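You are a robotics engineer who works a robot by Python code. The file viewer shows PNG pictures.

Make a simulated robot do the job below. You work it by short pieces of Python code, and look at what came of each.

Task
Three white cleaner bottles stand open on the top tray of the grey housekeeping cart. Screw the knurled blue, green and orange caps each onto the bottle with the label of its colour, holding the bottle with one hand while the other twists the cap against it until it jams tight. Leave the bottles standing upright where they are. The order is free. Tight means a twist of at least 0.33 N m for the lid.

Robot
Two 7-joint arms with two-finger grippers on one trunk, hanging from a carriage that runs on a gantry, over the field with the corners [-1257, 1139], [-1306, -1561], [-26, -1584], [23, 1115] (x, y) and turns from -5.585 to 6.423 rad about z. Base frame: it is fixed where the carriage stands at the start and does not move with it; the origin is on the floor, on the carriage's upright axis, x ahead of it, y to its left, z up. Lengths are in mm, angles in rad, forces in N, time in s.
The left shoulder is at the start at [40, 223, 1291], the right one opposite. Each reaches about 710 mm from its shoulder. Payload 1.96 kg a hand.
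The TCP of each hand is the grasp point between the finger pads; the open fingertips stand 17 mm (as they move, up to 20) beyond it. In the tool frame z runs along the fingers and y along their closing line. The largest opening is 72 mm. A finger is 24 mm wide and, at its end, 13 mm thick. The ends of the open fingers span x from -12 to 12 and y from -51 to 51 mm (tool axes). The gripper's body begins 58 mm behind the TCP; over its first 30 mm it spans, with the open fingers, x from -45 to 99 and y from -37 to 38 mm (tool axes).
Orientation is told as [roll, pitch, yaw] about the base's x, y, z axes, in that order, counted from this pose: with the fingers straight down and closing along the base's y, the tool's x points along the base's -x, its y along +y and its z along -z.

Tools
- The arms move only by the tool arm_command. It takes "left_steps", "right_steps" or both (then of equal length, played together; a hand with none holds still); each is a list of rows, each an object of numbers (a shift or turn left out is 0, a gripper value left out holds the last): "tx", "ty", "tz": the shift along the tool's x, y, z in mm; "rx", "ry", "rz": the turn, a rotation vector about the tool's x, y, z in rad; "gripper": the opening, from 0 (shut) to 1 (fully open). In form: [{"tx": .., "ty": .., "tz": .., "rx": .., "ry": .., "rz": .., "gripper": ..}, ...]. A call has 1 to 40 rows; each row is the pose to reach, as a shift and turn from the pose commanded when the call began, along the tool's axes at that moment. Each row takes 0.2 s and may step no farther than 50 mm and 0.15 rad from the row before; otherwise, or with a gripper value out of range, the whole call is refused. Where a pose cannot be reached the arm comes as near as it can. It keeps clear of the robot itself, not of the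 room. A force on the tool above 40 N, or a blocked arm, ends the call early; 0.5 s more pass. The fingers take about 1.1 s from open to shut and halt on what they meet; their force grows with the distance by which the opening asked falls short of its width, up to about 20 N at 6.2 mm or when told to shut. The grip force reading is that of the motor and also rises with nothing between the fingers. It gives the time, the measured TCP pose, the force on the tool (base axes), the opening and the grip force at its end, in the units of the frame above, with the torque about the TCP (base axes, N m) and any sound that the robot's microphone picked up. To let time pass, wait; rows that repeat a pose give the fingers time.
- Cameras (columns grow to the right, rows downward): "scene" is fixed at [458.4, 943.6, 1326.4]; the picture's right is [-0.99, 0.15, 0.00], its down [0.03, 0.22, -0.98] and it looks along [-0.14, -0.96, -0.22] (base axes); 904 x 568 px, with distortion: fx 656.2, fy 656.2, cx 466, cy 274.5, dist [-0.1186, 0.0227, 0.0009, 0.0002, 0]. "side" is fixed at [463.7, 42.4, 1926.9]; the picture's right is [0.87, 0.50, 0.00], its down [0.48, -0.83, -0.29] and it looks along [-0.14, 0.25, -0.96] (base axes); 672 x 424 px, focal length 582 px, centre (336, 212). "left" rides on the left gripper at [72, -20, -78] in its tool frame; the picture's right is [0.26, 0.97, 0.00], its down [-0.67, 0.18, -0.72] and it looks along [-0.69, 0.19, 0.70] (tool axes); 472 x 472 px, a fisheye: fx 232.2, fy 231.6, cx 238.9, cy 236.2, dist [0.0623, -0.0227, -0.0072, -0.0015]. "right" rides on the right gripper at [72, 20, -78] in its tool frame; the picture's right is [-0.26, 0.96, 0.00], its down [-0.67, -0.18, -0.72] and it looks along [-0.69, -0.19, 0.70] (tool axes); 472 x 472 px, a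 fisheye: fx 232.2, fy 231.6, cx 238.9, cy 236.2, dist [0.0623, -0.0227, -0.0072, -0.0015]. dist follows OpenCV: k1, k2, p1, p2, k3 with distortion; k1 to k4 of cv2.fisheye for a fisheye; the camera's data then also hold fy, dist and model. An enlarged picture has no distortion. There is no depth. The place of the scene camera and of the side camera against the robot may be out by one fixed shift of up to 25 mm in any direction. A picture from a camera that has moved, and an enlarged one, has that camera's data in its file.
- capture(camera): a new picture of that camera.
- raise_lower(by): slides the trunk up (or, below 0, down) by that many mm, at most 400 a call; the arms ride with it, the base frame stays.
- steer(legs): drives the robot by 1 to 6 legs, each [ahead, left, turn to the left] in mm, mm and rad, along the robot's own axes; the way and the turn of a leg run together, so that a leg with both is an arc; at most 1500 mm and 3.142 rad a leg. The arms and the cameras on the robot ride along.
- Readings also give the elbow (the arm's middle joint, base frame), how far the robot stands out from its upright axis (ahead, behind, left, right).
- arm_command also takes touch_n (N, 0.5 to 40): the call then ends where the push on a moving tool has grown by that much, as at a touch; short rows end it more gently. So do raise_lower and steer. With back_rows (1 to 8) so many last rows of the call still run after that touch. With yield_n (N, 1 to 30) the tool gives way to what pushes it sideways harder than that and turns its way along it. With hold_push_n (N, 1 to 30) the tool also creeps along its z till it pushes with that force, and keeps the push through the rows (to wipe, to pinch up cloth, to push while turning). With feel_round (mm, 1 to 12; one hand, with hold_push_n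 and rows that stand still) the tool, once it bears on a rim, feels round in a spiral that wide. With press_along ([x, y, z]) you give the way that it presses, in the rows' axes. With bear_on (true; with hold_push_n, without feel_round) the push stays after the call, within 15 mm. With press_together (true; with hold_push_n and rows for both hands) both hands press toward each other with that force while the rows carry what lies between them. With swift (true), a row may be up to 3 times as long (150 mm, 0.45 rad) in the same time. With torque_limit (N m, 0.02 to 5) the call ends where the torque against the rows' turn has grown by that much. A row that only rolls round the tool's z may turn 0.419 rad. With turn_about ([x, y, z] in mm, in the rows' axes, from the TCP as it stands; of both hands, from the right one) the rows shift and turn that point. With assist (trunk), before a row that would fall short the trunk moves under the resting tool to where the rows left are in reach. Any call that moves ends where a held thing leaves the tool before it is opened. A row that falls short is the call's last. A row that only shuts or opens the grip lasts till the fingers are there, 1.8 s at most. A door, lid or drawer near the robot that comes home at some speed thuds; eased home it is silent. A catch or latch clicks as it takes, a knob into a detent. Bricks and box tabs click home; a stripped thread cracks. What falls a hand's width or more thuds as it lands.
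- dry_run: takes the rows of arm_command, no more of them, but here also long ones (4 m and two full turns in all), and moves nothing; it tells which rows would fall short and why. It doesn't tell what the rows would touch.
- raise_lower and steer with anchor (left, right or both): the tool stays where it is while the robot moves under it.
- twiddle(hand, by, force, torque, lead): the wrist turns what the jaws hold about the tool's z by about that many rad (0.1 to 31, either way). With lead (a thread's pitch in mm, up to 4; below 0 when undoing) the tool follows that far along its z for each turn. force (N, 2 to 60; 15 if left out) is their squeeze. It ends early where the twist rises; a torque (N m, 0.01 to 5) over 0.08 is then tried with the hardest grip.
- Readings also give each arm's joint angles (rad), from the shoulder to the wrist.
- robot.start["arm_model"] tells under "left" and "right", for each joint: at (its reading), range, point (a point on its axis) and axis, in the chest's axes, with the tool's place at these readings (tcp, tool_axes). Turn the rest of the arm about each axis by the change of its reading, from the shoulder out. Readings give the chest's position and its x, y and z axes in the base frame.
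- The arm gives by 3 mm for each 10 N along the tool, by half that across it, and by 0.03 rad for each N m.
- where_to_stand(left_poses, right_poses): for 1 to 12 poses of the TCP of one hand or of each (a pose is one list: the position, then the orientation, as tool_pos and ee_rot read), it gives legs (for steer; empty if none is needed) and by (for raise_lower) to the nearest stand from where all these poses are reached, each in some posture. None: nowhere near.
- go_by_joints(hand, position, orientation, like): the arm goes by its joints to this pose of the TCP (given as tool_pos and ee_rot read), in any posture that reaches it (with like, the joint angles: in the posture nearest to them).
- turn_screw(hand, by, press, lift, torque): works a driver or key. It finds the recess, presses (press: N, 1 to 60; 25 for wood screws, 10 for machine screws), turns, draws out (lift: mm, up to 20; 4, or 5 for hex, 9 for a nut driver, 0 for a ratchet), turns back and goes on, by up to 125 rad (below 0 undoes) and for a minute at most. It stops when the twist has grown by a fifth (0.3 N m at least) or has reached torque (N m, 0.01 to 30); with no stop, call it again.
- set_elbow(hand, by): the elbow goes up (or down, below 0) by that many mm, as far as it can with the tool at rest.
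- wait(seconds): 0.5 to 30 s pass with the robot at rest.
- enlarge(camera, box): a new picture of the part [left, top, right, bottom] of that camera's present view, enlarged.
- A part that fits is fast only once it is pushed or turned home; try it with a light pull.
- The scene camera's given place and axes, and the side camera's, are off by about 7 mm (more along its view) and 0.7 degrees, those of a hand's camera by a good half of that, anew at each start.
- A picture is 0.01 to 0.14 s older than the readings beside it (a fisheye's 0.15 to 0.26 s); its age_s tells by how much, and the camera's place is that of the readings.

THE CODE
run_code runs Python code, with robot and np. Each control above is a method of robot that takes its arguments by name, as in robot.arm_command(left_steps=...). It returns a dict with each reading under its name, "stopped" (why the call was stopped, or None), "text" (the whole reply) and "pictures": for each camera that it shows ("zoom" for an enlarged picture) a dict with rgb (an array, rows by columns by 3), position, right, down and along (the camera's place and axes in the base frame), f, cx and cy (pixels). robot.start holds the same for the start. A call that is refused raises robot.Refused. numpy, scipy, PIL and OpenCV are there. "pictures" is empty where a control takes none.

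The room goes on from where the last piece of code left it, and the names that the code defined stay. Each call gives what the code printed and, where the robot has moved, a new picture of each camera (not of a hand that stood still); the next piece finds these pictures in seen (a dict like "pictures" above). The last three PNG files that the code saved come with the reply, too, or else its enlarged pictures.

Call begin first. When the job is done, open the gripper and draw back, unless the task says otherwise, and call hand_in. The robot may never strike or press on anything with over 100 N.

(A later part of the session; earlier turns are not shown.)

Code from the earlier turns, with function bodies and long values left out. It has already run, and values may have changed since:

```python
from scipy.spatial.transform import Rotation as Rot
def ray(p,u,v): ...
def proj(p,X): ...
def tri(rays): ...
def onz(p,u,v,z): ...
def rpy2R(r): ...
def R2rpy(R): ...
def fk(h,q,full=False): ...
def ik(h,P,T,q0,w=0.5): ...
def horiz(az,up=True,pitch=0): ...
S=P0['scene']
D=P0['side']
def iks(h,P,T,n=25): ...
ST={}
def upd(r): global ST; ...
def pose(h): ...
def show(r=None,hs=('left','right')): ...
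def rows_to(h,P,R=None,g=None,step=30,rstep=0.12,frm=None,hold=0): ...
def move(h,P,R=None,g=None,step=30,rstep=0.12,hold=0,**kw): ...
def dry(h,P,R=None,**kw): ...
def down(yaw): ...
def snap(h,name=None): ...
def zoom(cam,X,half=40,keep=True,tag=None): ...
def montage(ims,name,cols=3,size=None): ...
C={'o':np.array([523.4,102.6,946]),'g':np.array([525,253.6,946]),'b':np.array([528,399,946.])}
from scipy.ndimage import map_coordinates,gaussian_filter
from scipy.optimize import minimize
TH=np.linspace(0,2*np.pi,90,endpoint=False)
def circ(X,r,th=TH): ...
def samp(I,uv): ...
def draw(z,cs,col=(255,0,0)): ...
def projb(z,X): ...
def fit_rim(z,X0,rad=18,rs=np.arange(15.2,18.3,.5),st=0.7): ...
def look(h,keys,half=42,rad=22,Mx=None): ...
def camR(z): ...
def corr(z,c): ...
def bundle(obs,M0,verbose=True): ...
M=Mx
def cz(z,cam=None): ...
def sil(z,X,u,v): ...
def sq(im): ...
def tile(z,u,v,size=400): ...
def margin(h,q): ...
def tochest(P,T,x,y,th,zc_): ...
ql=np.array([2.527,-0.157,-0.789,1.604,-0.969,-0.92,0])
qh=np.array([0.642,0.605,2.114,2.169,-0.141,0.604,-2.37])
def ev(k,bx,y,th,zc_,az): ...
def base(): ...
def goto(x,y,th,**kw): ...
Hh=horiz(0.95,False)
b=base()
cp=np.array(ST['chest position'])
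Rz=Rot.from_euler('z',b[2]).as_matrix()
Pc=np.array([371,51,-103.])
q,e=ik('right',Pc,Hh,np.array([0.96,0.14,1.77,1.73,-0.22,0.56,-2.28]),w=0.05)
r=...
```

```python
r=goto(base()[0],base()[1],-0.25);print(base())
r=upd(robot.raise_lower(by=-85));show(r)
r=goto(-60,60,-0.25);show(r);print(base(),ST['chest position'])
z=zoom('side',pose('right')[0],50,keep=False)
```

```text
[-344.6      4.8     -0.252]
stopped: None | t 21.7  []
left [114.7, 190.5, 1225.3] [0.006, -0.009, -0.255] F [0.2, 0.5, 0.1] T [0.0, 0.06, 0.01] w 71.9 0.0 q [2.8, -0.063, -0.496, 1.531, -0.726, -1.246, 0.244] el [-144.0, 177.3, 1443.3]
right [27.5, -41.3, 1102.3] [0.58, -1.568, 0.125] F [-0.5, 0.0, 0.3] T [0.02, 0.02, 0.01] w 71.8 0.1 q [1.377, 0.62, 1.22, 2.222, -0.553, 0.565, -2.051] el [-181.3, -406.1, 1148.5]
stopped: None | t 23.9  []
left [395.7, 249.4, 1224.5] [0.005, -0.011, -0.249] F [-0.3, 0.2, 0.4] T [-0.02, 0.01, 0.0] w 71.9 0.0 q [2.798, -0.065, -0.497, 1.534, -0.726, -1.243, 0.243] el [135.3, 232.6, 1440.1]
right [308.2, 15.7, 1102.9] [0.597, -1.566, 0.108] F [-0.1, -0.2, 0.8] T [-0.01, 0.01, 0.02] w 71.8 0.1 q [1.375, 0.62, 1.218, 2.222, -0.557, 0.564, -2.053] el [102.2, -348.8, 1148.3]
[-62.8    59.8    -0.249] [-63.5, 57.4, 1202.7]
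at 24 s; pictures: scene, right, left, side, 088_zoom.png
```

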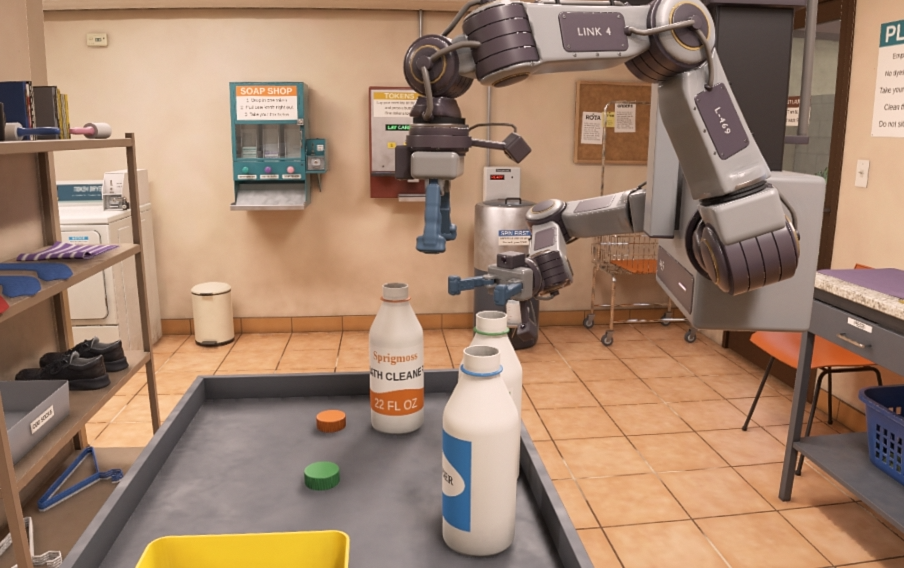

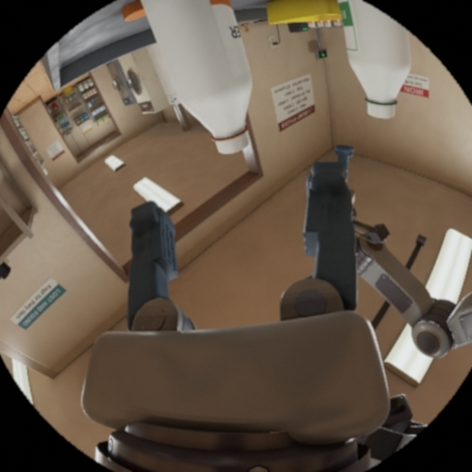

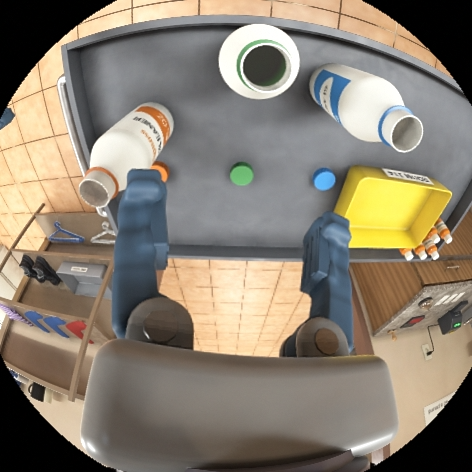

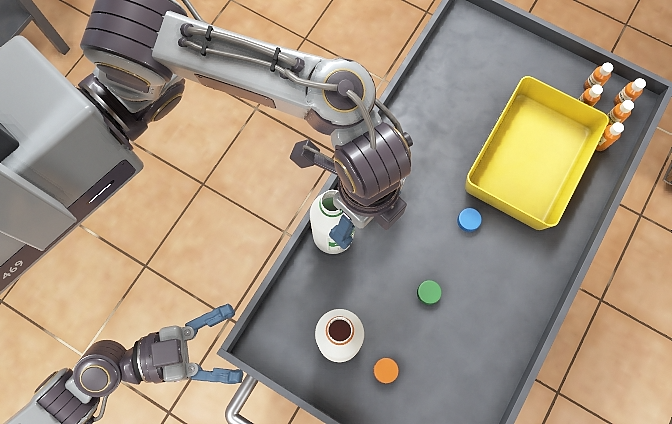

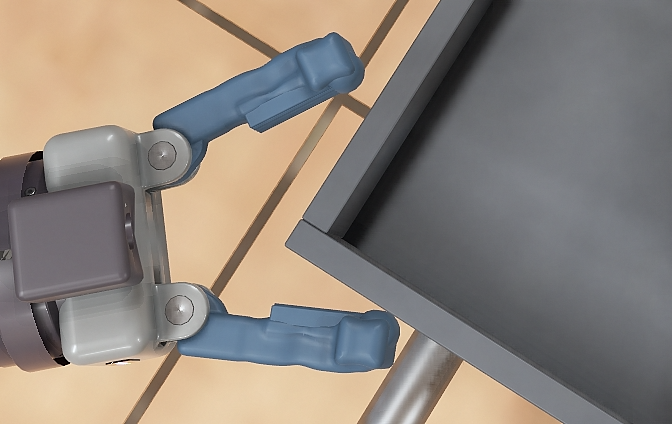

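```python
def prof(z): return np.interp(z,[936,1067,1078,1111,1118,1140],[36.3,36.3,33.7,19,21,21])
BP=np.array([[prof(z)*np.cos(t),prof(z)*np.sin(t),z] for z in np.arange(940,1141,5) for t in np.linspace(0,2*np.pi,24,endpoint=False)])
def segd(P,a,b):
    t=np.clip((P-a)@(b-a)/max((b-a)@(b-a),1e-9),0,1);return np.linalg.norm(P-a-np.outer(t,b-a),axis=1).min()
def boxd(P,p,T,lo,hi):
    L=(P-p)@T;d=np.maximum(np.maximum(np.array(lo)-L,L-np.array(hi)),0);return np.linalg.norm(d,axis=1).min()
def clear(h,q,bx,y,th,zc_,keys='ogb'):
    Rz=Rot.from_euler('z',th).as_matrix();o=np.array([bx,y,zc_])
    p,T,pts=fk(h,q,True);pts=pts@Rz.T+o;p=Rz@p+o;T=Rz@T
    out={}
    for k in keys:
        B=BP+np.r_[M[k][:2],0]
        out[k]=dict(up=segd(B,pts[1],pts[3])-65,fore=segd(B,pts[3],pts[4])-45,j5=segd(B,pts[4],pts[4])-60,j6=segd(B,pts[5],pts[5])-47,
          body=boxd(B,p,T,[-45,-40,-135],[45,40,-58]),cam=boxd(B,p,T,[0,-40,-110],[99,40,-58]))
    return {k:(min(v,key=v.get),round(min(v.values()))) for k,v in out.items()},out
def ikup(h,P,T,q0):
    q,e=ik(h,P,T,q0,w=0.05);return q,e
for k,stands in [('o',[(-10,60,-.25,1203),(-10,200,-.7,1203),(-10,250,-.9,1203),(-10,250,-.9,1290),(-10,200,-.7,1290)])]:
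  for st in stands:
    for yaw in (np.pi/2,2.2):
        q,e=ikup('left',*tochest([*C[k][:2],955],down(yaw),*st),np.array([2.3,-.2,-.3,1.2,-.3,-.8,1.5]))
        c,o=clear('left',q,*st)
        print(k,st,round(yaw,2),round(e,1),q.round(2),c,{a:round(b) for a,b in o[k].items()})
```

```text
o (-10, 60, -0.25, 1203) 1.57 0.0 [ 2.01 -0.1   0.    1.16 -0.06 -0.84  1.96] {'o': ('j5', -18), 'g': ('up', 85), 'b': ('up', 166)} {'up': 124, 'fore': -3, 'j5': -18, 'j6': 23, 'body': 15, 'cam': 15}
o (-10, 60, -0.25, 1203) 2.2 0.0 [ 1.98  0.01  0.29  1.13  0.4  -0.82  2.26] {'o': ('j5', -20), 'g': ('up', 74), 'b': ('up', 150)} {'up': 122, 'fore': -5, 'j5': -20, 'j6': 23, 'body': 0, 'cam': 29}
o (-10, 200, -0.7, 1203) 1.57 0.0 [ 2.13  0.08 -0.1   1.43 -0.05 -0.7   2.18] {'o': ('j5', -4), 'g': ('up', 67), 'b': ('up', 109)} {'up': 143, 'fore': 11, 'j5': -4, 'j6': 23, 'body': 15, 'cam': 15}
o (-10, 200, -0.7, 1203) 2.2 0.0 [ 2.1   0.3   0.29  1.39  0.51 -0.66  2.46] {'o': ('j5', -8), 'g': ('up', 59), 'b': ('up', 92)} {'up': 144, 'fore': 7, 'j5': -8, 'j6': 23, 'body': 0, 'cam': 29}
o (-10, 250, -0.9, 1203) 1.57 0.0 [ 2.18  0.19 -0.19  1.51 -0.06 -0.66  2.24] {'o': ('j5', -1), 'g': ('up', 63), 'b': ('up', 92)} {'up': 148, 'fore': 14, 'j5': -1, 'j6': 23, 'body': 15, 'cam': 15}
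o (-10, 250, -0.9, 1203) 2.2 0.0 [ 2.17  0.41  0.17  1.48  0.46 -0.62  2.56] {'o': ('j5', -5), 'g': ('up', 59), 'b': ('up', 79)} {'up': 151, 'fore': 10, 'j5': -5, 'j6': 23, 'body': 0, 'cam': 29}
o (-10, 250, -0.9, 1290) 1.57 0.0 [ 1.91  0.22 -0.13  1.36 -0.05 -0.54  2.25] {'o': ('j5', 5), 'g': ('up', 115), 'b': ('up', 140)} {'up': 158, 'fore': 20, 'j5': 5, 'j6': 23, 'body': 15, 'cam': 15}
o (-10, 250, -0.9, 1290) 2.2 0.0 [ 1.89  0.43  0.24  1.33  0.41 -0.51  2.56] {'o': ('body', 0), 'g': ('up', 111), 'b': ('up', 129)} {'up': 160, 'fore': 17, 'j5': 2, 'j6': 23, 'body': 0, 'cam': 29}
o (-10, 200, -0.7, 1290) 1.57 0.0 [ 1.87  0.14  0.01  1.27  0.06 -0.59  2.11] {'o': ('j5', 0), 'g': ('up', 115), 'b': ('up', 148)} {'up': 153, 'fore': 15, 'j5': 0, 'j6': 23, 'body': 15, 'cam': 15}
o (-10, 200, -0.7, 1290) 2.2 0.0 [ 1.83  0.28  0.3   1.24  0.43 -0.56  2.47] {'o': ('j5', -1), 'g': ('up', 109), 'b': ('up', 137)} {'up': 152, 'fore': 14, 'j5': -1, 'j6': 23, 'body': 0, 'cam': 29}
at 24 s; pictures: none, as the robot has not moved
```

```python
for k,stands in [('o',[(-10,100,-.9,1400),(-10,150,-1.1,1400),(-10,200,-1.2,1360),(-10,150,-1.2,1420)]),
                 ('g',[(-10,250,-.6,1300),(-10,220,-.4,1203),(-10,250,-.9,1400)]),('b',[(-10,450,-.6,1203),(-10,400,-.6,1300),(-10,400,-.9,1400)])]:
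  for st in stands:
    for yaw in ((np.pi/2,-np.pi/2) if k=='o' else (0,)):
        q,e=ikup('left',*tochest([*C[k][:2],955],down(yaw),*st),np.array([1.8,-.1,-.1,1.2,0,-.6,yaw-st[2]]))
        c,o=clear('left',q,*st)
        print(k,st,round(yaw,2),round(e,1),q.round(2),c,{a:round(b) for a,b in o[k].items()})
Dc=cz(D,'side');Sc=cz(S,'scene')
print('bin',tri([ray(Dc,466,190),ray(Sc,349,534)]),tri([ray(Dc,552,226),ray(Sc,152,538)]))
```

```text
o (-10, 100, -0.9, 1400) 1.57 0.0 [ 1.6   0.42 -0.32  1.38 -0.31 -0.21  2.11] {'o': ('body', 15), 'g': ('body', 152), 'b': ('body', 225)} {'up': 175, 'fore': 35, 'j5': 20, 'j6': 23, 'body': 15, 'cam': 15}
o (-10, 100, -0.9, 1400) -1.57 0.0 [ 1.6   0.42 -0.32  1.38 -0.31 -0.21 -1.04] {'o': ('body', 15), 'g': ('cam', 125), 'b': ('cam', 178)} {'up': 175, 'fore': 35, 'j5': 20, 'j6': 23, 'body': 15, 'cam': 15}
o (-10, 150, -1.1, 1400) 1.57 0.0 [ 1.61  0.54 -0.38  1.45 -0.36 -0.14  2.18] {'o': ('body', 15), 'g': ('body', 152), 'b': ('body', 225)} {'up': 177, 'fore': 39, 'j5': 24, 'j6': 23, 'body': 15, 'cam': 15}
o (-10, 150, -1.1, 1400) -1.57 0.0 [ 1.6   0.54 -0.38  1.45 -0.36 -0.14 -0.96] {'o': ('body', 15), 'g': ('cam', 125), 'b': ('cam', 178)} {'up': 177, 'fore': 39, 'j5': 24, 'j6': 23, 'body': 15, 'cam': 15}
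o (-10, 200, -1.2, 1360) 1.57 0.0 [ 1.77  0.53 -0.47  1.57 -0.37 -0.17  2.23] {'o': ('body', 15), 'g': ('body', 152), 'b': ('up', 224)} {'up': 172, 'fore': 38, 'j5': 23, 'j6': 23, 'body': 15, 'cam': 15}
o (-10, 200, -1.2, 1360) -1.57 0.0 [ 1.77  0.54 -0.47  1.57 -0.36 -0.17 -0.92] {'o': ('body', 15), 'g': ('cam', 125), 'b': ('cam', 178)} {'up': 173, 'fore': 38, 'j5': 23, 'j6': 23, 'body': 15, 'cam': 15}
o (-10, 150, -1.2, 1420) 1.57 0.0 [ 1.5   0.65 -0.37  1.42 -0.41 -0.09  2.18] {'o': ('body', 15), 'g': ('body', 152), 'b': ('body', 225)} {'up': 177, 'fore': 41, 'j5': 26, 'j6': 23, 'body': 15, 'cam': 15}
o (-10, 150, -1.2, 1420) -1.57 0.0 [ 1.51  0.66 -0.36  1.42 -0.4  -0.09 -0.97] {'o': ('body', 15), 'g': ('cam', 125), 'b': ('cam', 178)} {'up': 177, 'fore': 41, 'j5': 26, 'j6': 23, 'body': 15, 'cam': 15}
g (-10, 250, -0.6, 1300) 0 0.0 [ 1.88  0.14 -0.17  1.38 -0.14 -0.5   0.48] {'o': ('cam', 69), 'g': ('cam', 58), 'b': ('cam', 73)} {'up': 140, 'fore': 100, 'j5': 91, 'j6': 121, 'body': 112, 'cam': 58}
g (-10, 220, -0.4, 1203) 0 0.0 [ 2.09 -0.03 -0.15  1.36 -0.2  -0.73  0.48] {'o': ('cam', 69), 'g': ('cam', 58), 'b': ('cam', 73)} {'up': 95, 'fore': 72, 'j5': 77, 'j6': 121, 'body': 112, 'cam': 58}
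g (-10, 250, -0.9, 1400) 0 0.0 [ 1.6   0.42 -0.31  1.36 -0.31 -0.22  0.54] {'o': ('cam', 69), 'g': ('cam', 58), 'b': ('cam', 73)} {'up': 179, 'fore': 123, 'j5': 109, 'j6': 121, 'body': 112, 'cam': 58}
b (-10, 450, -0.6, 1203) 0 0.0 [ 2.12  0.06 -0.12  1.41 -0.1  -0.71  0.55] {'o': ('cam', 219), 'g': ('cam', 105), 'b': ('cam', 30)} {'up': 130, 'fore': 70, 'j5': 61, 'j6': 96, 'body': 84, 'cam': 30}
b (-10, 400, -0.6, 1300) 0 0.0 [ 1.88  0.14 -0.17  1.37 -0.14 -0.51  0.48] {'o': ('cam', 219), 'g': ('cam', 105), 'b': ('cam', 30)} {'up': 149, 'fore': 82, 'j5': 69, 'j6': 96, 'body': 84, 'cam': 30}
b (-10, 400, -0.9, 1400) 0 0.0 [ 1.59  0.43 -0.31  1.35 -0.31 -0.23  0.54] {'o': ('cam', 219), 'g': ('cam', 105), 'b': ('cam', 30)} {'up': 176, 'fore': 99, 'j5': 85, 'j6': 96, 'body': 84, 'cam': 30}
bin (array([498.112, 436.631, 985.358]), [4.0, 4.0]) (array([657.6  , 446.919, 996.845]), [3.2, 3.2])
at 24 s; pictures: none, as the robot has not moved
```

```python
def stand(): b=base();return (b[0],b[1],b[2],ST['chest position'][2])
def qn(h): return np.array(ST[h+'_joint angles'])
r=upd(robot.raise_lower(by=195));r=goto(-12,150,-1.1);show(r);print(stand())
print(dry('left',[*C['o'][:2],1230],down(0.3)))
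```

```text
stopped: None | t 30.3  []
left [434.6, -67.4, 1419.4] [0.003, -0.008, -1.093] F [0.7, 0.3, 0.0] T [0.03, -0.01, 0.03] w 71.9 0.0 q [2.801, -0.061, -0.492, 1.532, -0.719, -1.246, 0.237] el [250.7, 115.6, 1633.6]
right [201.6, -158.6, 1297.9] [0.609, -1.568, -0.748] F [-1.0, -0.5, 0.8] T [0.05, 0.01, -0.01] w 71.8 0.0 q [1.381, 0.62, 1.216, 2.224, -0.555, 0.565, -2.049] el [-206.7, -245.1, 1347.3]
(np.float64(-14.2), np.float64(148.0), np.float64(-1.09), 1397.8)
every row is in reach
at 30 s; pictures: scene, right, left, side
```

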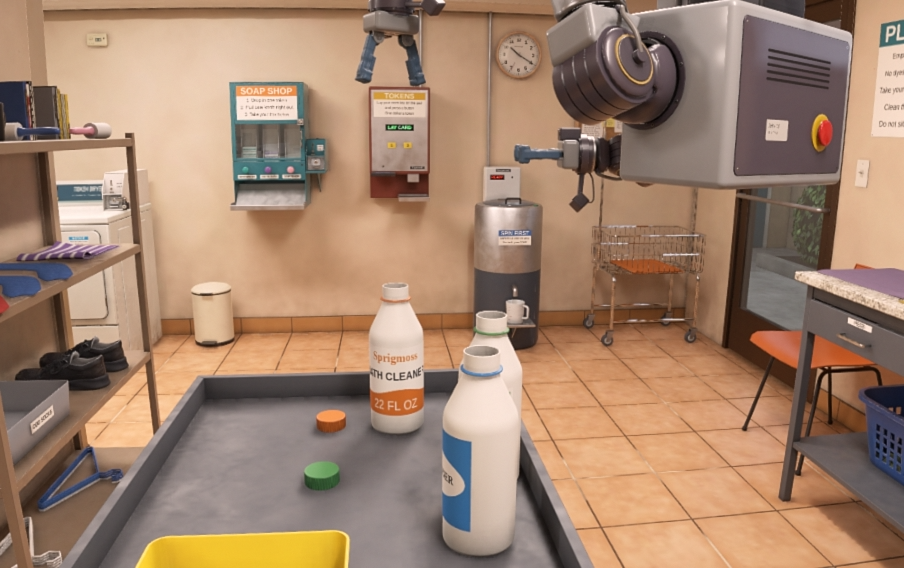

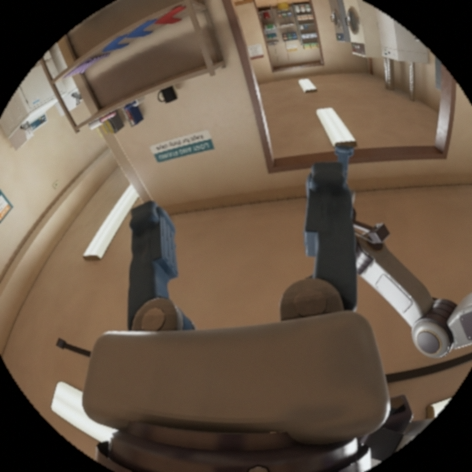

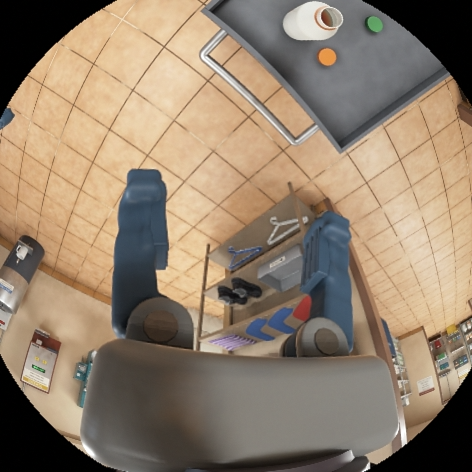

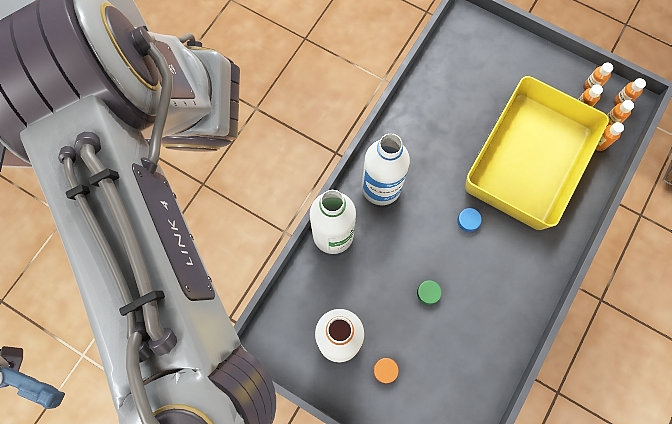

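```python
r=move('left',[*C['o'][:2],1230],down(0.3));show(r,['left'])
print(dry('left',[*C['o'][:2],1180],down(np.pi/2)))
r=move('left',[*C['o'][:2],1180],down(np.pi/2),g=0.8);show(r,['left']);print(clear('left',qn('left'),*stand())[0])
```

```text
stopped: None | t 33.2  []
left [526.9, 105.3, 1231.6] [0.001, -0.002, 0.299] F [-0.2, -0.2, -0.2] T [-0.02, 0.0, 0.02] w 71.9 0.0 q [2.606, 0.232, -0.836, 1.965, -0.305, -0.623, 0.74] el [339.8, 125.7, 1603.6]
every row is in reach
stopped: None | t 35.9  []
left [526.5, 106.9, 1179.8] [0.004, -0.001, 1.568] F [0.4, -0.3, 0.1] T [-0.02, 0.0, -0.03] w 58.1 0.1 q [2.588, 0.443, -0.658, 1.95, -0.038, -0.503, 1.902] el [378.3, 151.6, 1576.1]
{'o': ('body', 103), 'g': ('body', 194), 'b': ('body', 259)}
at 36 s; pictures: scene, left, side
```

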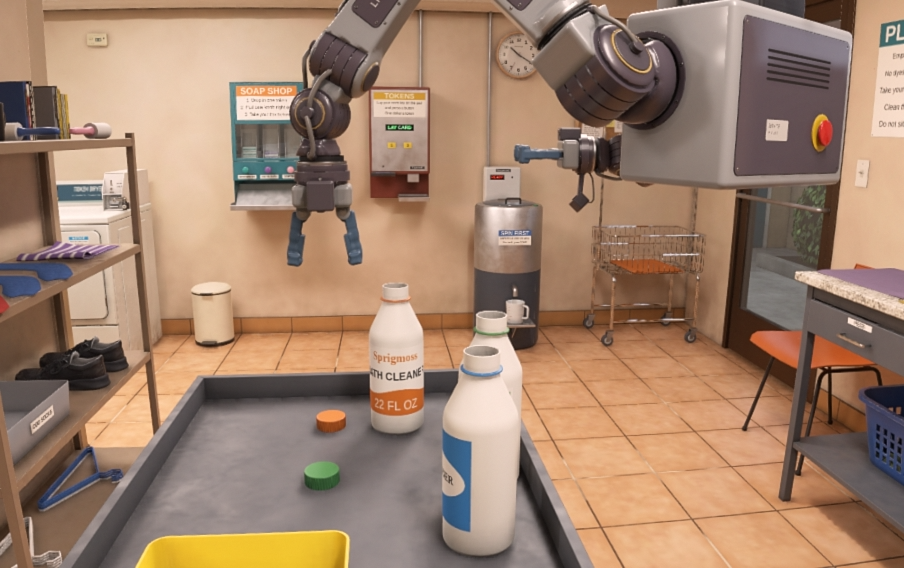

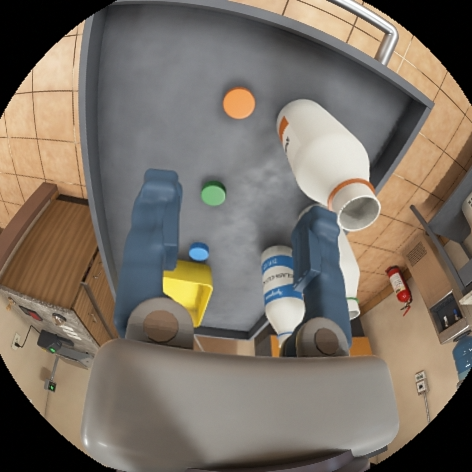

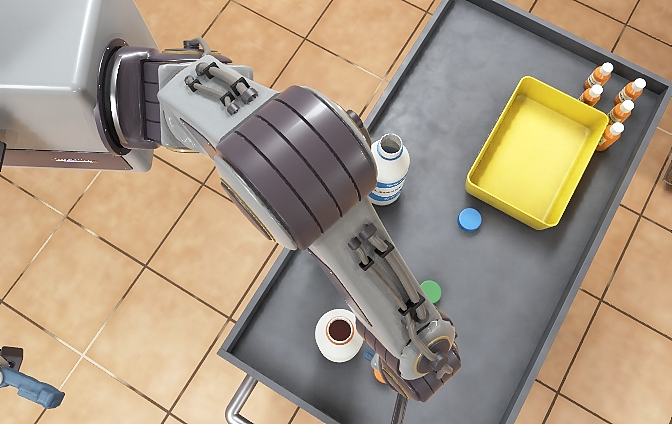

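```python
def fit_cap(z,X0,rad=10,rs=np.arange(18.4,21,.5),st=0.7):
    # top face edge: bright saturated top against darker side or grey tray
    im=z['rgb'].astype(float);I=im.max(2)-im.min(2)+0.5*im.max(2)
    sc=z['f']/((np.array(X0)-z['position'])@z['along'])
    U=np.stack([np.cos(TH),np.sin(TH),0*TH],1)[::2]
    def score(A,Ib,w):
        A=np.atleast_2d(A);X=np.c_[A[:,:2],np.full(len(A),X0[2])]
        def s(dr):
            u,v=projb(z,X[:,None,:]+(A[:,2]+dr)[:,None,None]*U[None]);return map_coordinates(Ib,[v,u],order=1,mode='nearest')
        return np.tanh((s(-w)-s(w))/50).mean(1)
    g=np.arange(-rad,rad+.1,st)
    A=np.array(np.meshgrid(X0[0]+g,X0[1]+g,rs)).reshape(3,-1).T
    a0=A[score(A,gaussian_filter(I,0.3*sc),.8).argmax()]
    Ib=gaussian_filter(I,0.3*sc)
    s=minimize(lambda a:-score(a,Ib,.4)[0],a0,method='Nelder-Mead',options=dict(initial_simplex=np.vstack([a0,a0+np.eye(3)*.3]),xatol=.01))
    X=np.array([s.x[0],s.x[1],X0[2]]);z['X']=X;z['r']=s.x[2];z['score']=-s.fun
    return X,round(s.x[2],2),round(-s.fun,2)
za=cz(zoom('left',C['o'],30));print(fit_cap(za,C['o']))
r=move('left',[*C['o'][:2],1025],down(np.pi/2),step=20);show(r,['left']);print(clear('left',qn('left'),*stand())[0])
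zb_=cz(zoom('left',C['o'],45));print(fit_cap(zb_,C['o']))
zs_=cz(zoom('scene',C['o']+[0,0,50],70))
montage([draw(za,[(za['X'],za['r'])]),draw(zb_,[(zb_['X'],zb_['r'])]),sq(draw(zs_,[(C['o'],20),(pose('left')[0],1)]))],'m.png',3,500)
```

```text
(array([527.27 , 104.993, 951.967]), np.float64(20.46), np.float64(0.86))
stopped: None | t 38.0  []
left [528.5, 108.4, 1023.5] [-0.001, -0.002, 1.574] F [0.1, -0.1, -0.4] T [0.01, 0.01, 0.02] w 58.1 0.1 q [2.007, 0.684, -0.344, 1.682, -0.052, -0.223, 1.927] el [441.9, 127.5, 1455.7]
{'o': ('body', 19), 'g': ('body', 152), 'b': ('body', 225)}
(array([528.839, 104.469, 951.967]), np.float64(19.4), np.float64(0.92))
at 38 s; pictures: scene, left, side, m.png
```

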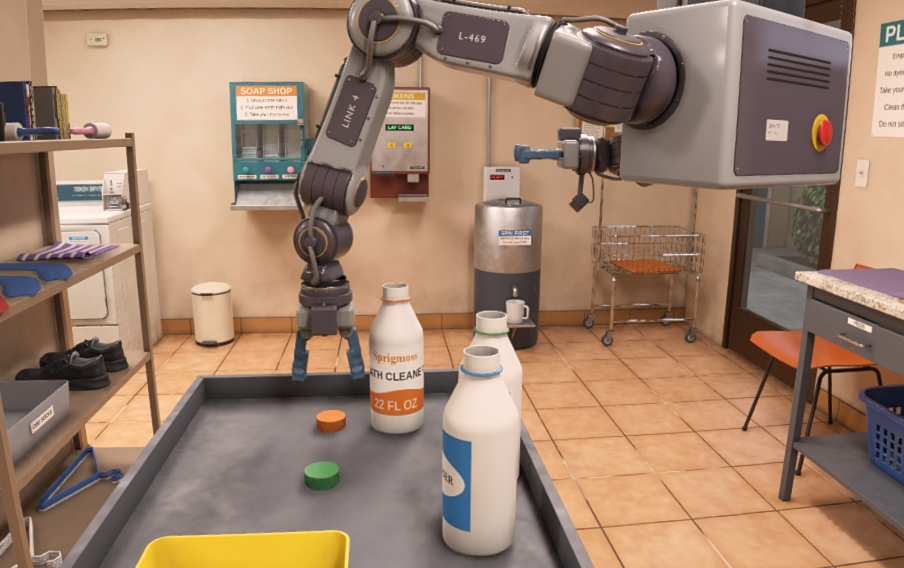

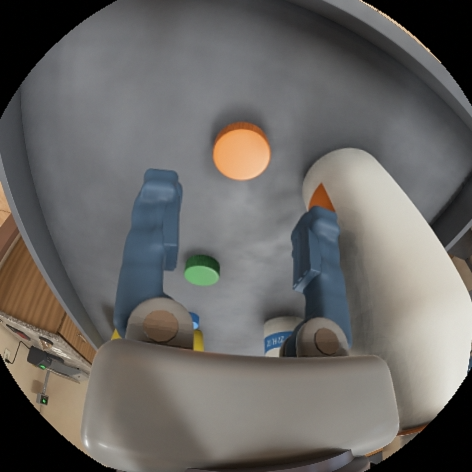

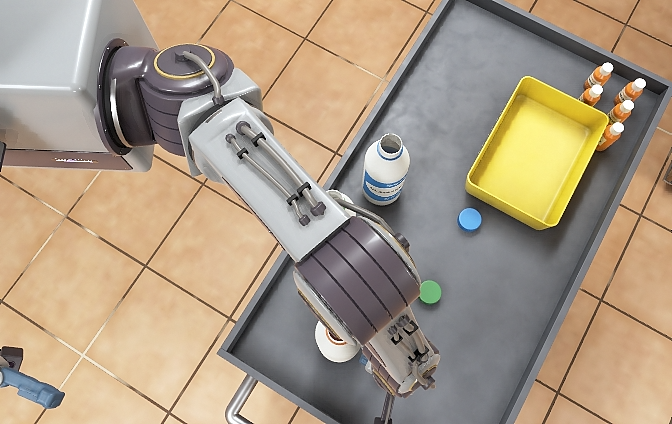

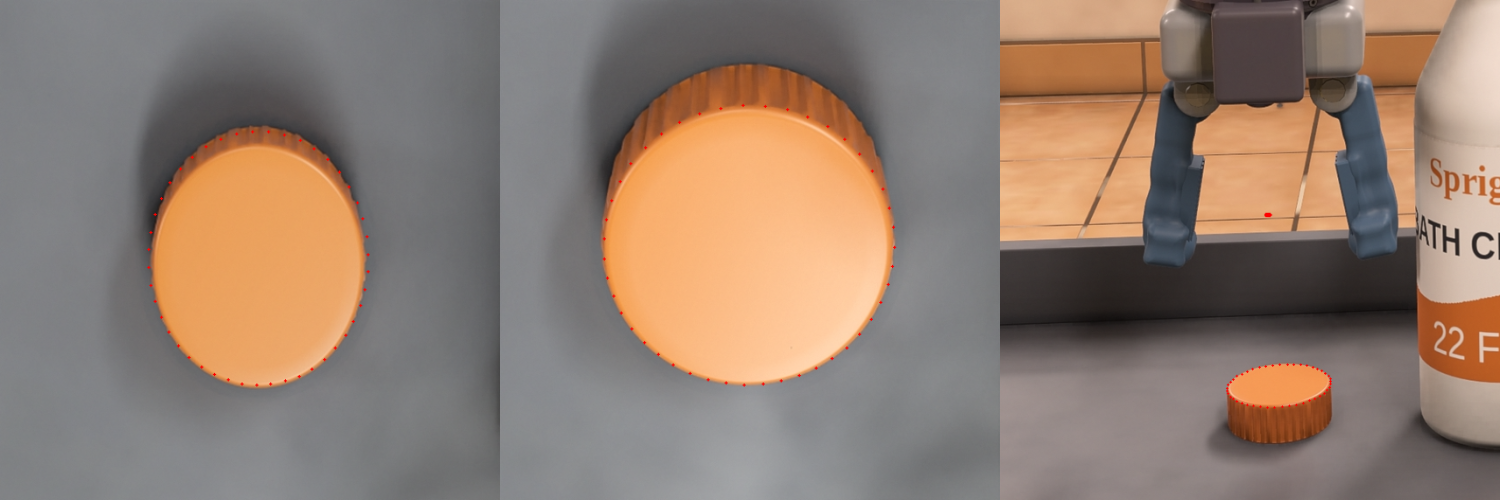

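```python
r=move('left',[528.5,104.6,975],down(np.pi/2),g=0.72,step=10,touch_n=3);show(r,['left']);print(clear('left',qn('left'),*stand())[0])
zb_=cz(zoom('left',C['o'],70));print(fit_cap(zb_,C['o']))
zs_=cz(zoom('scene',C['o']+[0,0,80],130))
montage([draw(zb_,[(zb_['X'],zb_['r'])]),sq(draw(zs_,[(C['o'],20),(pose('left')[0],1)]))],'m.png',3,560)
```

```text
stopped: None | t 40.6  []
left [527.9, 104.4, 975.1] [0.0, 0.005, 1.566] F [-0.3, 0.2, 0.0] T [0.04, 0.03, 0.01] w 52.0 0.1 q [1.777, 0.707, -0.204, 1.525, -0.075, -0.201, 1.944] el [445.8, 122.3, 1409.1]
{'o': ('body', 15), 'g': ('body', 154), 'b': ('body', 228)}
(array([527.006, 106.234, 951.967]), np.float64(19.85), np.float64(0.86))
at 41 s; pictures: scene, left, side, m.png
```

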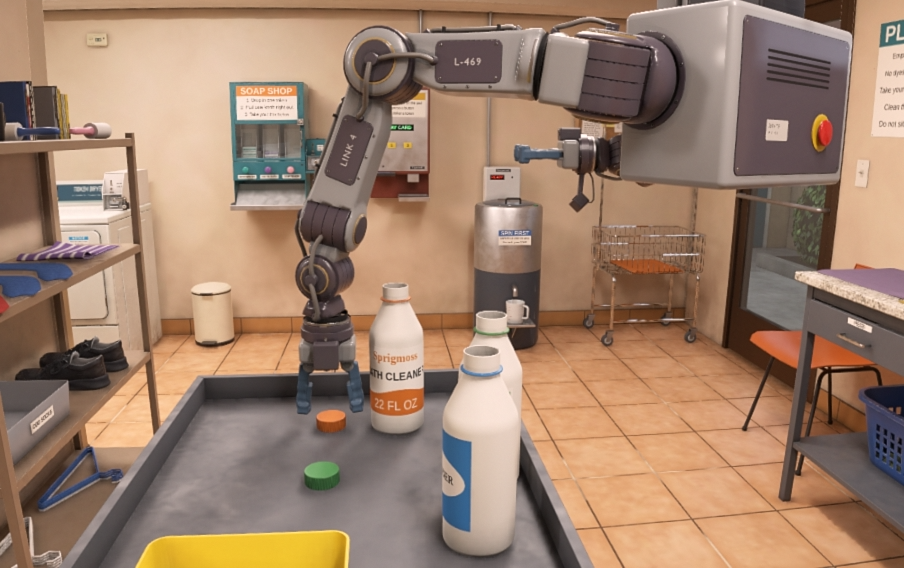

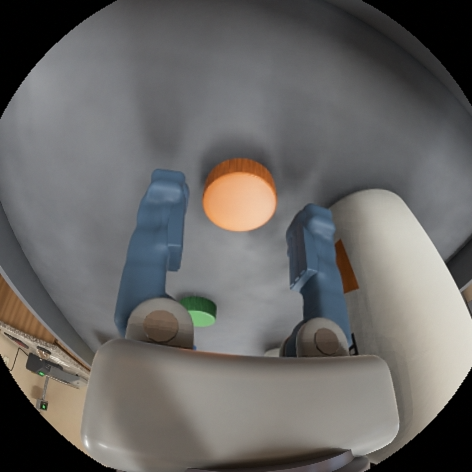

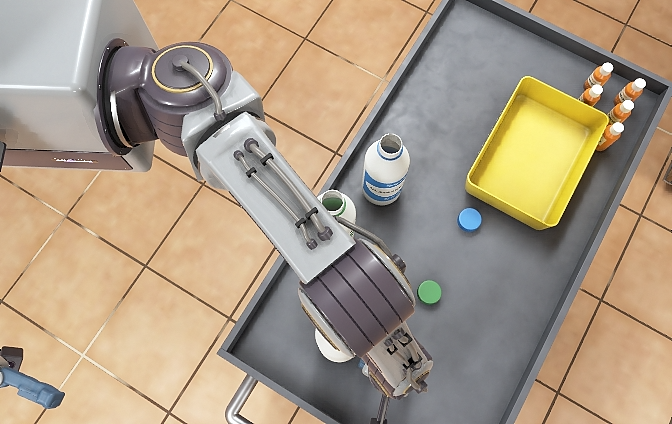

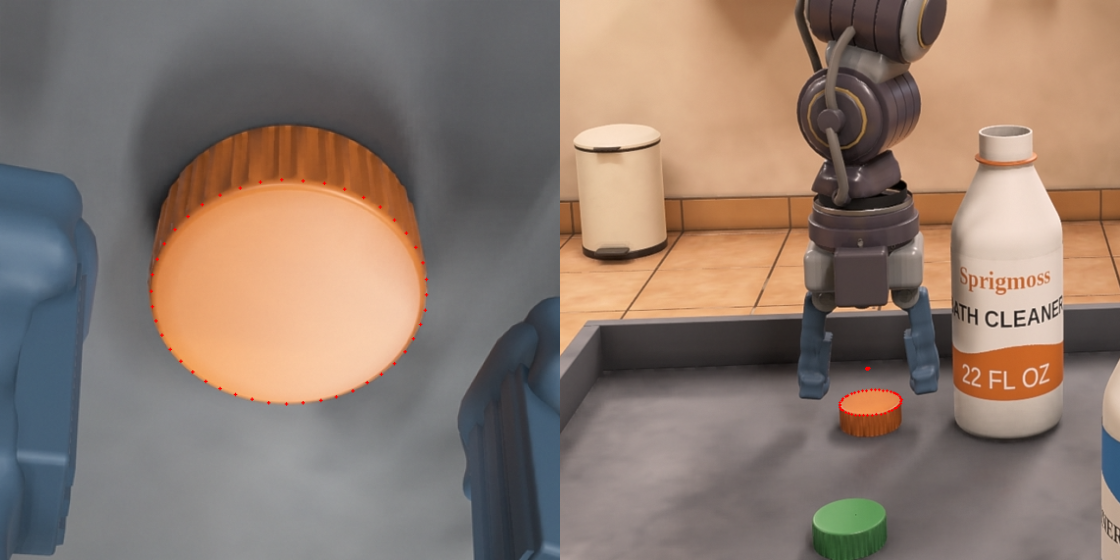

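```python
r=move('left',[527.3,105.8,962],down(np.pi/2),step=5,touch_n=3);show(r,['left'])
p,T=pose('left')
r=move('left',p-[0,0,14],T,step=1,touch_n=2.5);show(r,['left']);print(r['text'][:300])
zs_=cz(zoom('scene',C['o']+[0,0,10],40));zl=cz(zoom('left',C['o'],80))
montage([sq(zs_),zl],'m.png',3,560)
```

```text
stopped: None | t 41.6  []
left [526.9, 103.9, 962.7] [0.001, -0.003, 1.573] F [0.2, -1.0, -0.1] T [0.02, 0.0, 0.02] w 52.0 0.1 q [1.712, 0.703, -0.168, 1.482, -0.073, -0.197, 1.963] el [446.7, 120.5, 1398.6]
stopped: stopped in row 11 (left hand): the force on the tool changed by as much as was asked; the commanded pose now lies on the row's line, as far along as the tool got | t 44.3  []
left [525.6, 105.9, 953.6] [0.001, -0.003, 1.573] F [-0.3, 0.2, 0.8] T [0.03, 0.0, -0.03] w 52.0 0.0 q [1.662, 0.693, -0.162, 1.447, -0.105, -0.192, 1.984] el [444.9, 116.9, 1387.7]
time_s: 44.3
left_tool_pos: [525.6, 105.9, 953.6]
left_ee_rot: [0.001, -0.003, 1.573]
left_ft_force: [-0.3, 0.2, 0.8]
left_torque: [0.03, 0.0, -0.03]
left_gripper_width: 52.0
left_grip_force: 0.0
left_joint angles: [1.662, 0.693, -0.162, 1.447, -0.105, -0.192, 1.984]
left_elbow: [444.9, 116.9, 1387.
at 44 s; pictures: scene, left, side, m.png
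```

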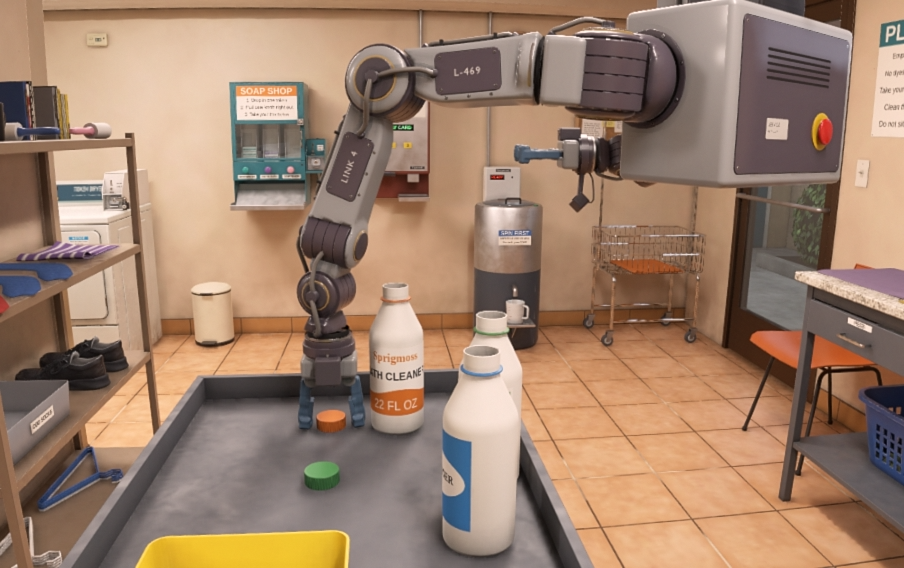

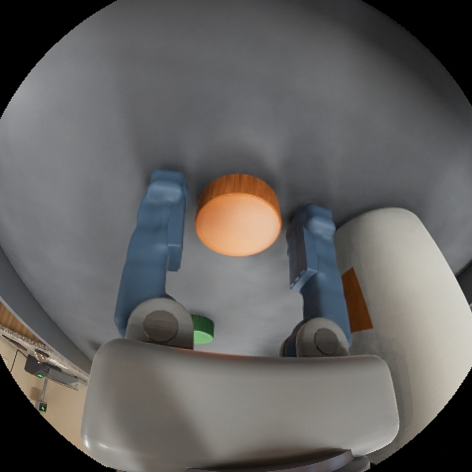

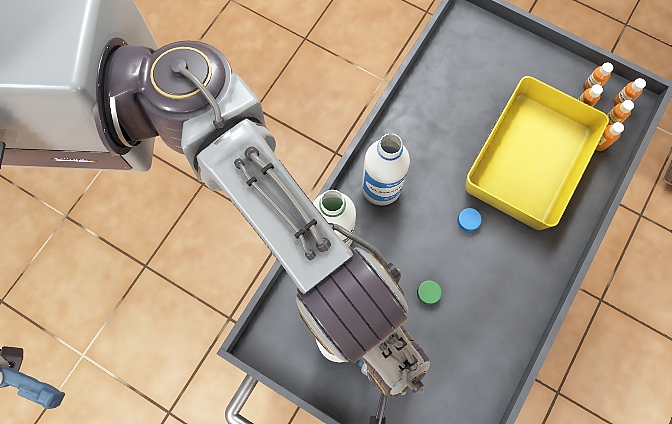

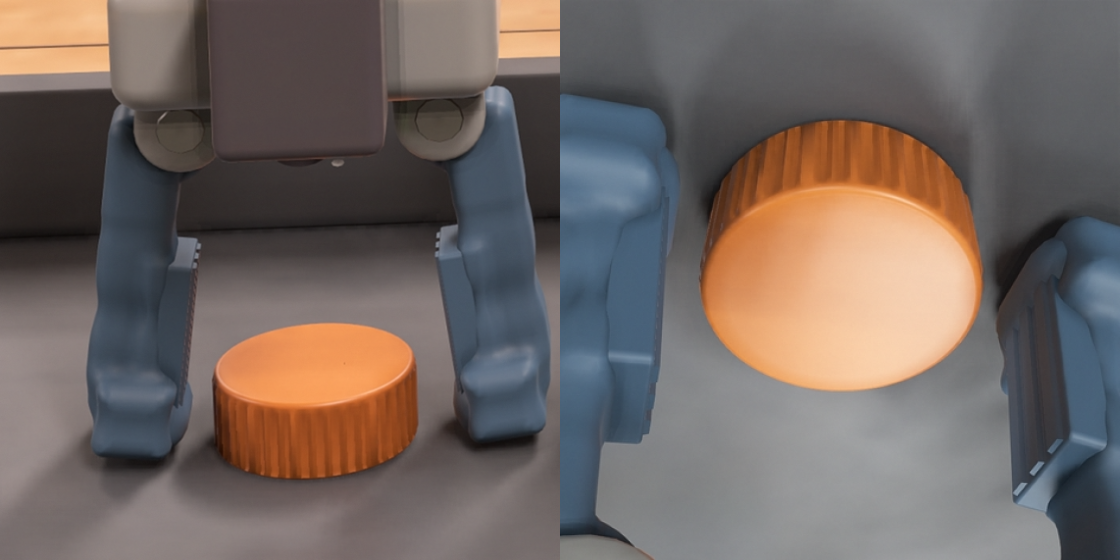

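```python
def rel(h,rows,**kw): return upd(robot.arm_command(**{h+'_steps':rows},**kw))
r=rel('left',[{'tz':-1.3,'ty':-0.8},{'tz':-1.3,'ty':-0.8}]);show(r,['left'])
r=rel('left',[{'gripper':0.0}]*3);show(r,['left'])
ZGRIP=pose('left')[0][2]
zs1=cz(zoom('scene',C['o']+[0,0,10],40))
r=rel('left',[{'tz':-5*i} for i in range(1,7)],touch_n=5);show(r,['left'])
zs_=cz(zoom('scene',pose('left')[0],40));zl=cz(zoom('left',pose('left')[0]-[0,0,5],80))
montage([sq(zs1),sq(zs_),zl],'m.png',3,520)
```

```text
stopped: None | t 45.1  []
left [526.9, 104.2, 956.5] [0.0, -0.003, 1.573] F [0.1, 0.4, 0.4] T [0.01, 0.02, 0.0] w 52.0 0.1 q [1.667, 0.693, -0.166, 1.445, -0.103, -0.199, 1.983] el [445.4, 117.0, 1389.8]
stopped: None | t 46.2  []
left [526.8, 104.0, 956.5] [0.0, -0.003, 1.573] F [-0.2, 0.0, -0.6] T [0.02, -0.03, 0.02] w 38.7 19.8 q [1.667, 0.693, -0.164, 1.445, -0.103, -0.199, 1.983] el [445.4, 117.0, 1389.8]
stopped: None | t 48.1  []
left [527.6, 104.3, 985.2] [0.0, -0.003, 1.573] F [-0.1, -0.5, -0.1] T [-0.03, -0.03, 0.02] w 38.7 19.4 q [1.815, 0.693, -0.239, 1.555, -0.079, -0.202, 1.958] el [443.7, 120.0, 1421.1]
at 48 s; pictures: scene, left, side, m.png
```

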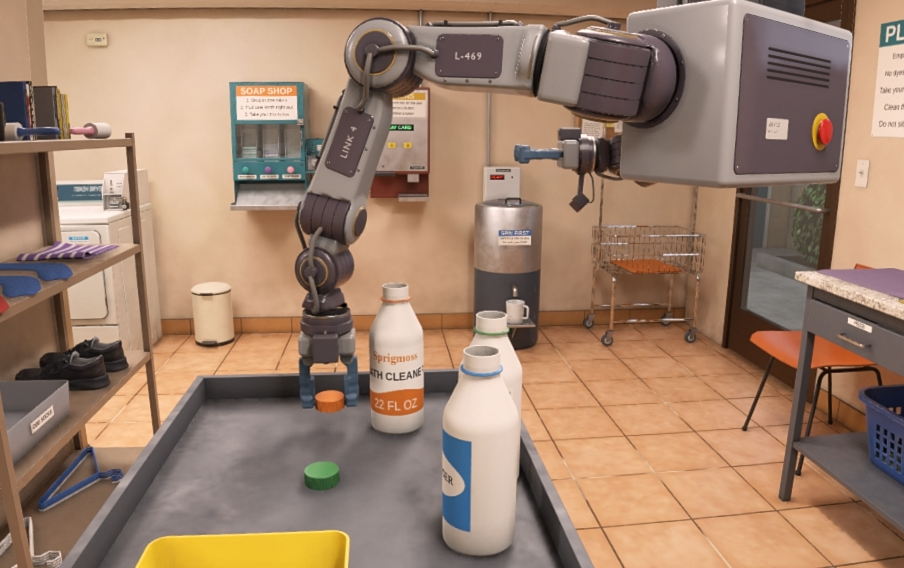

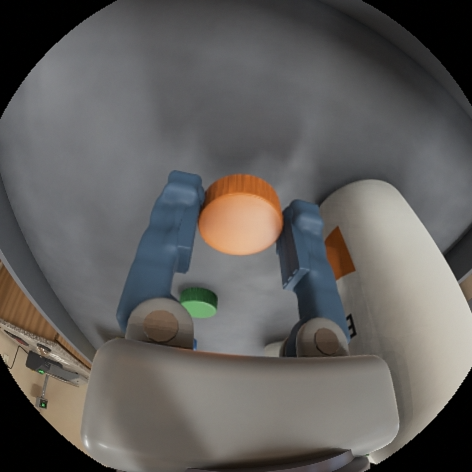

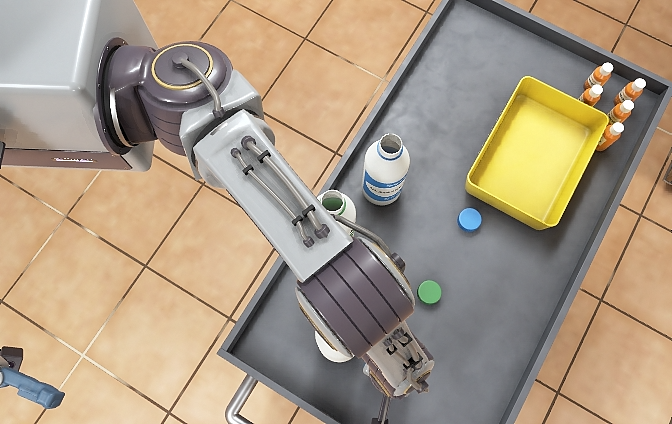

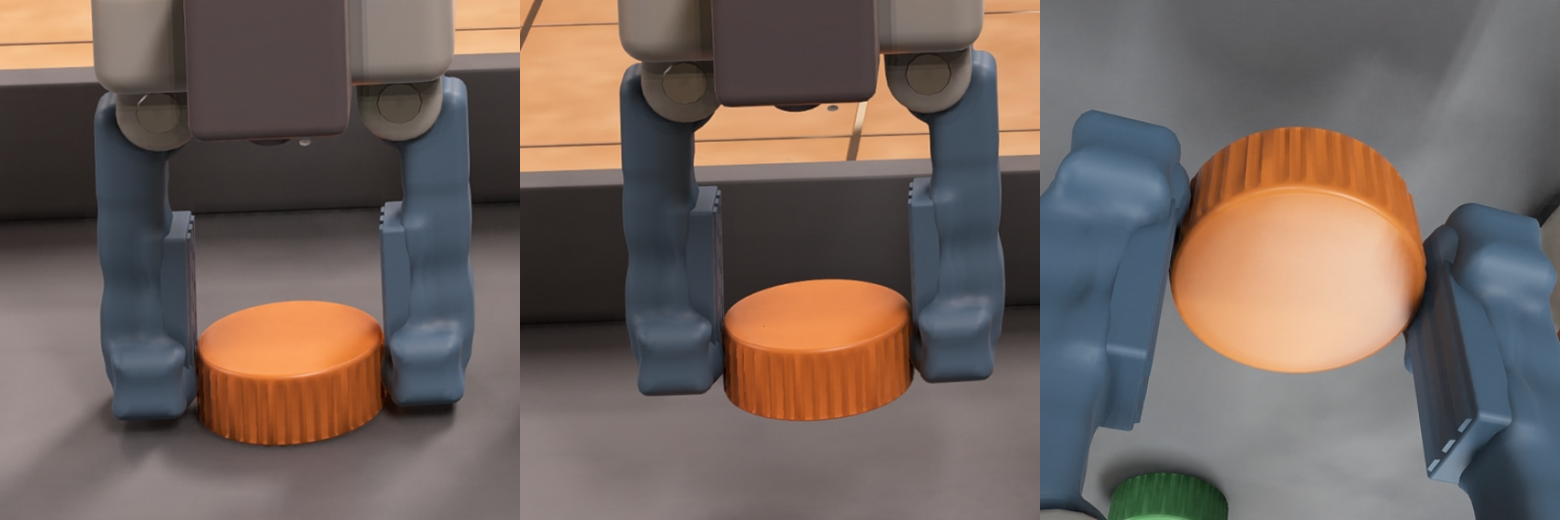

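```python
p,T=pose('left')
r=move('left',[p[0]+2,p[1],1200],T,step=20);show(r,['left'])
def fromchest(Pc):
    b=base();return Rot.from_euler('z',b[2]).as_matrix()@np.array(Pc,float)+[b[0],b[1],ST['chest position'][2]]
P=fromchest([400,300,30]);print(dry('left',P,down(1.75+base()[2])))
r=move('left',P,down(1.75+base()[2]));show(r,['left'])
r=goto(-40,60,-0.25);show(r);print(stand())
```

```text
stopped: None | t 50.7  []
left [529.7, 103.4, 1202.0] [0.0, -0.003, 1.573] F [-0.7, -0.3, -0.9] T [0.02, 0.01, 0.0] w 38.7 19.7 q [2.646, 0.422, -0.66, 1.948, -0.007, -0.553, 1.904] el [370.4, 156.5, 1589.2]
every row is in reach
stopped: None | t 53.3  []
left [435.9, -67.0, 1425.2] [-0.006, -0.001, 0.658] F [0.3, -0.4, -0.7] T [-0.01, 0.0, -0.05] w 38.7 19.6 q [2.873, 0.028, -0.267, 1.567, -0.157, -1.3, 1.635] el [260.9, 138.2, 1642.6]
stopped: None | t 56.6  []
left [423.8, 247.4, 1426.2] [-0.006, -0.001, 1.49] F [-0.1, -0.3, -0.2] T [0.02, 0.01, 0.0] w 38.7 19.4 q [2.875, 0.028, -0.267, 1.569, -0.157, -1.3, 1.635] el [152.3, 254.1, 1641.5]
right [333.2, 13.8, 1298.1] [0.592, -1.568, 0.101] F [-0.6, 0.2, 0.5] T [0.02, 0.02, 0.01] w 71.8 0.1 q [1.374, 0.618, 1.213, 2.22, -0.562, 0.562, -2.058] el [123.3, -350.1, 1345.4]
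(np.float64(-42.6), np.float64(60.6), np.float64(-0.26), 1400.1)
at 57 s; pictures: scene, right, left, side
```

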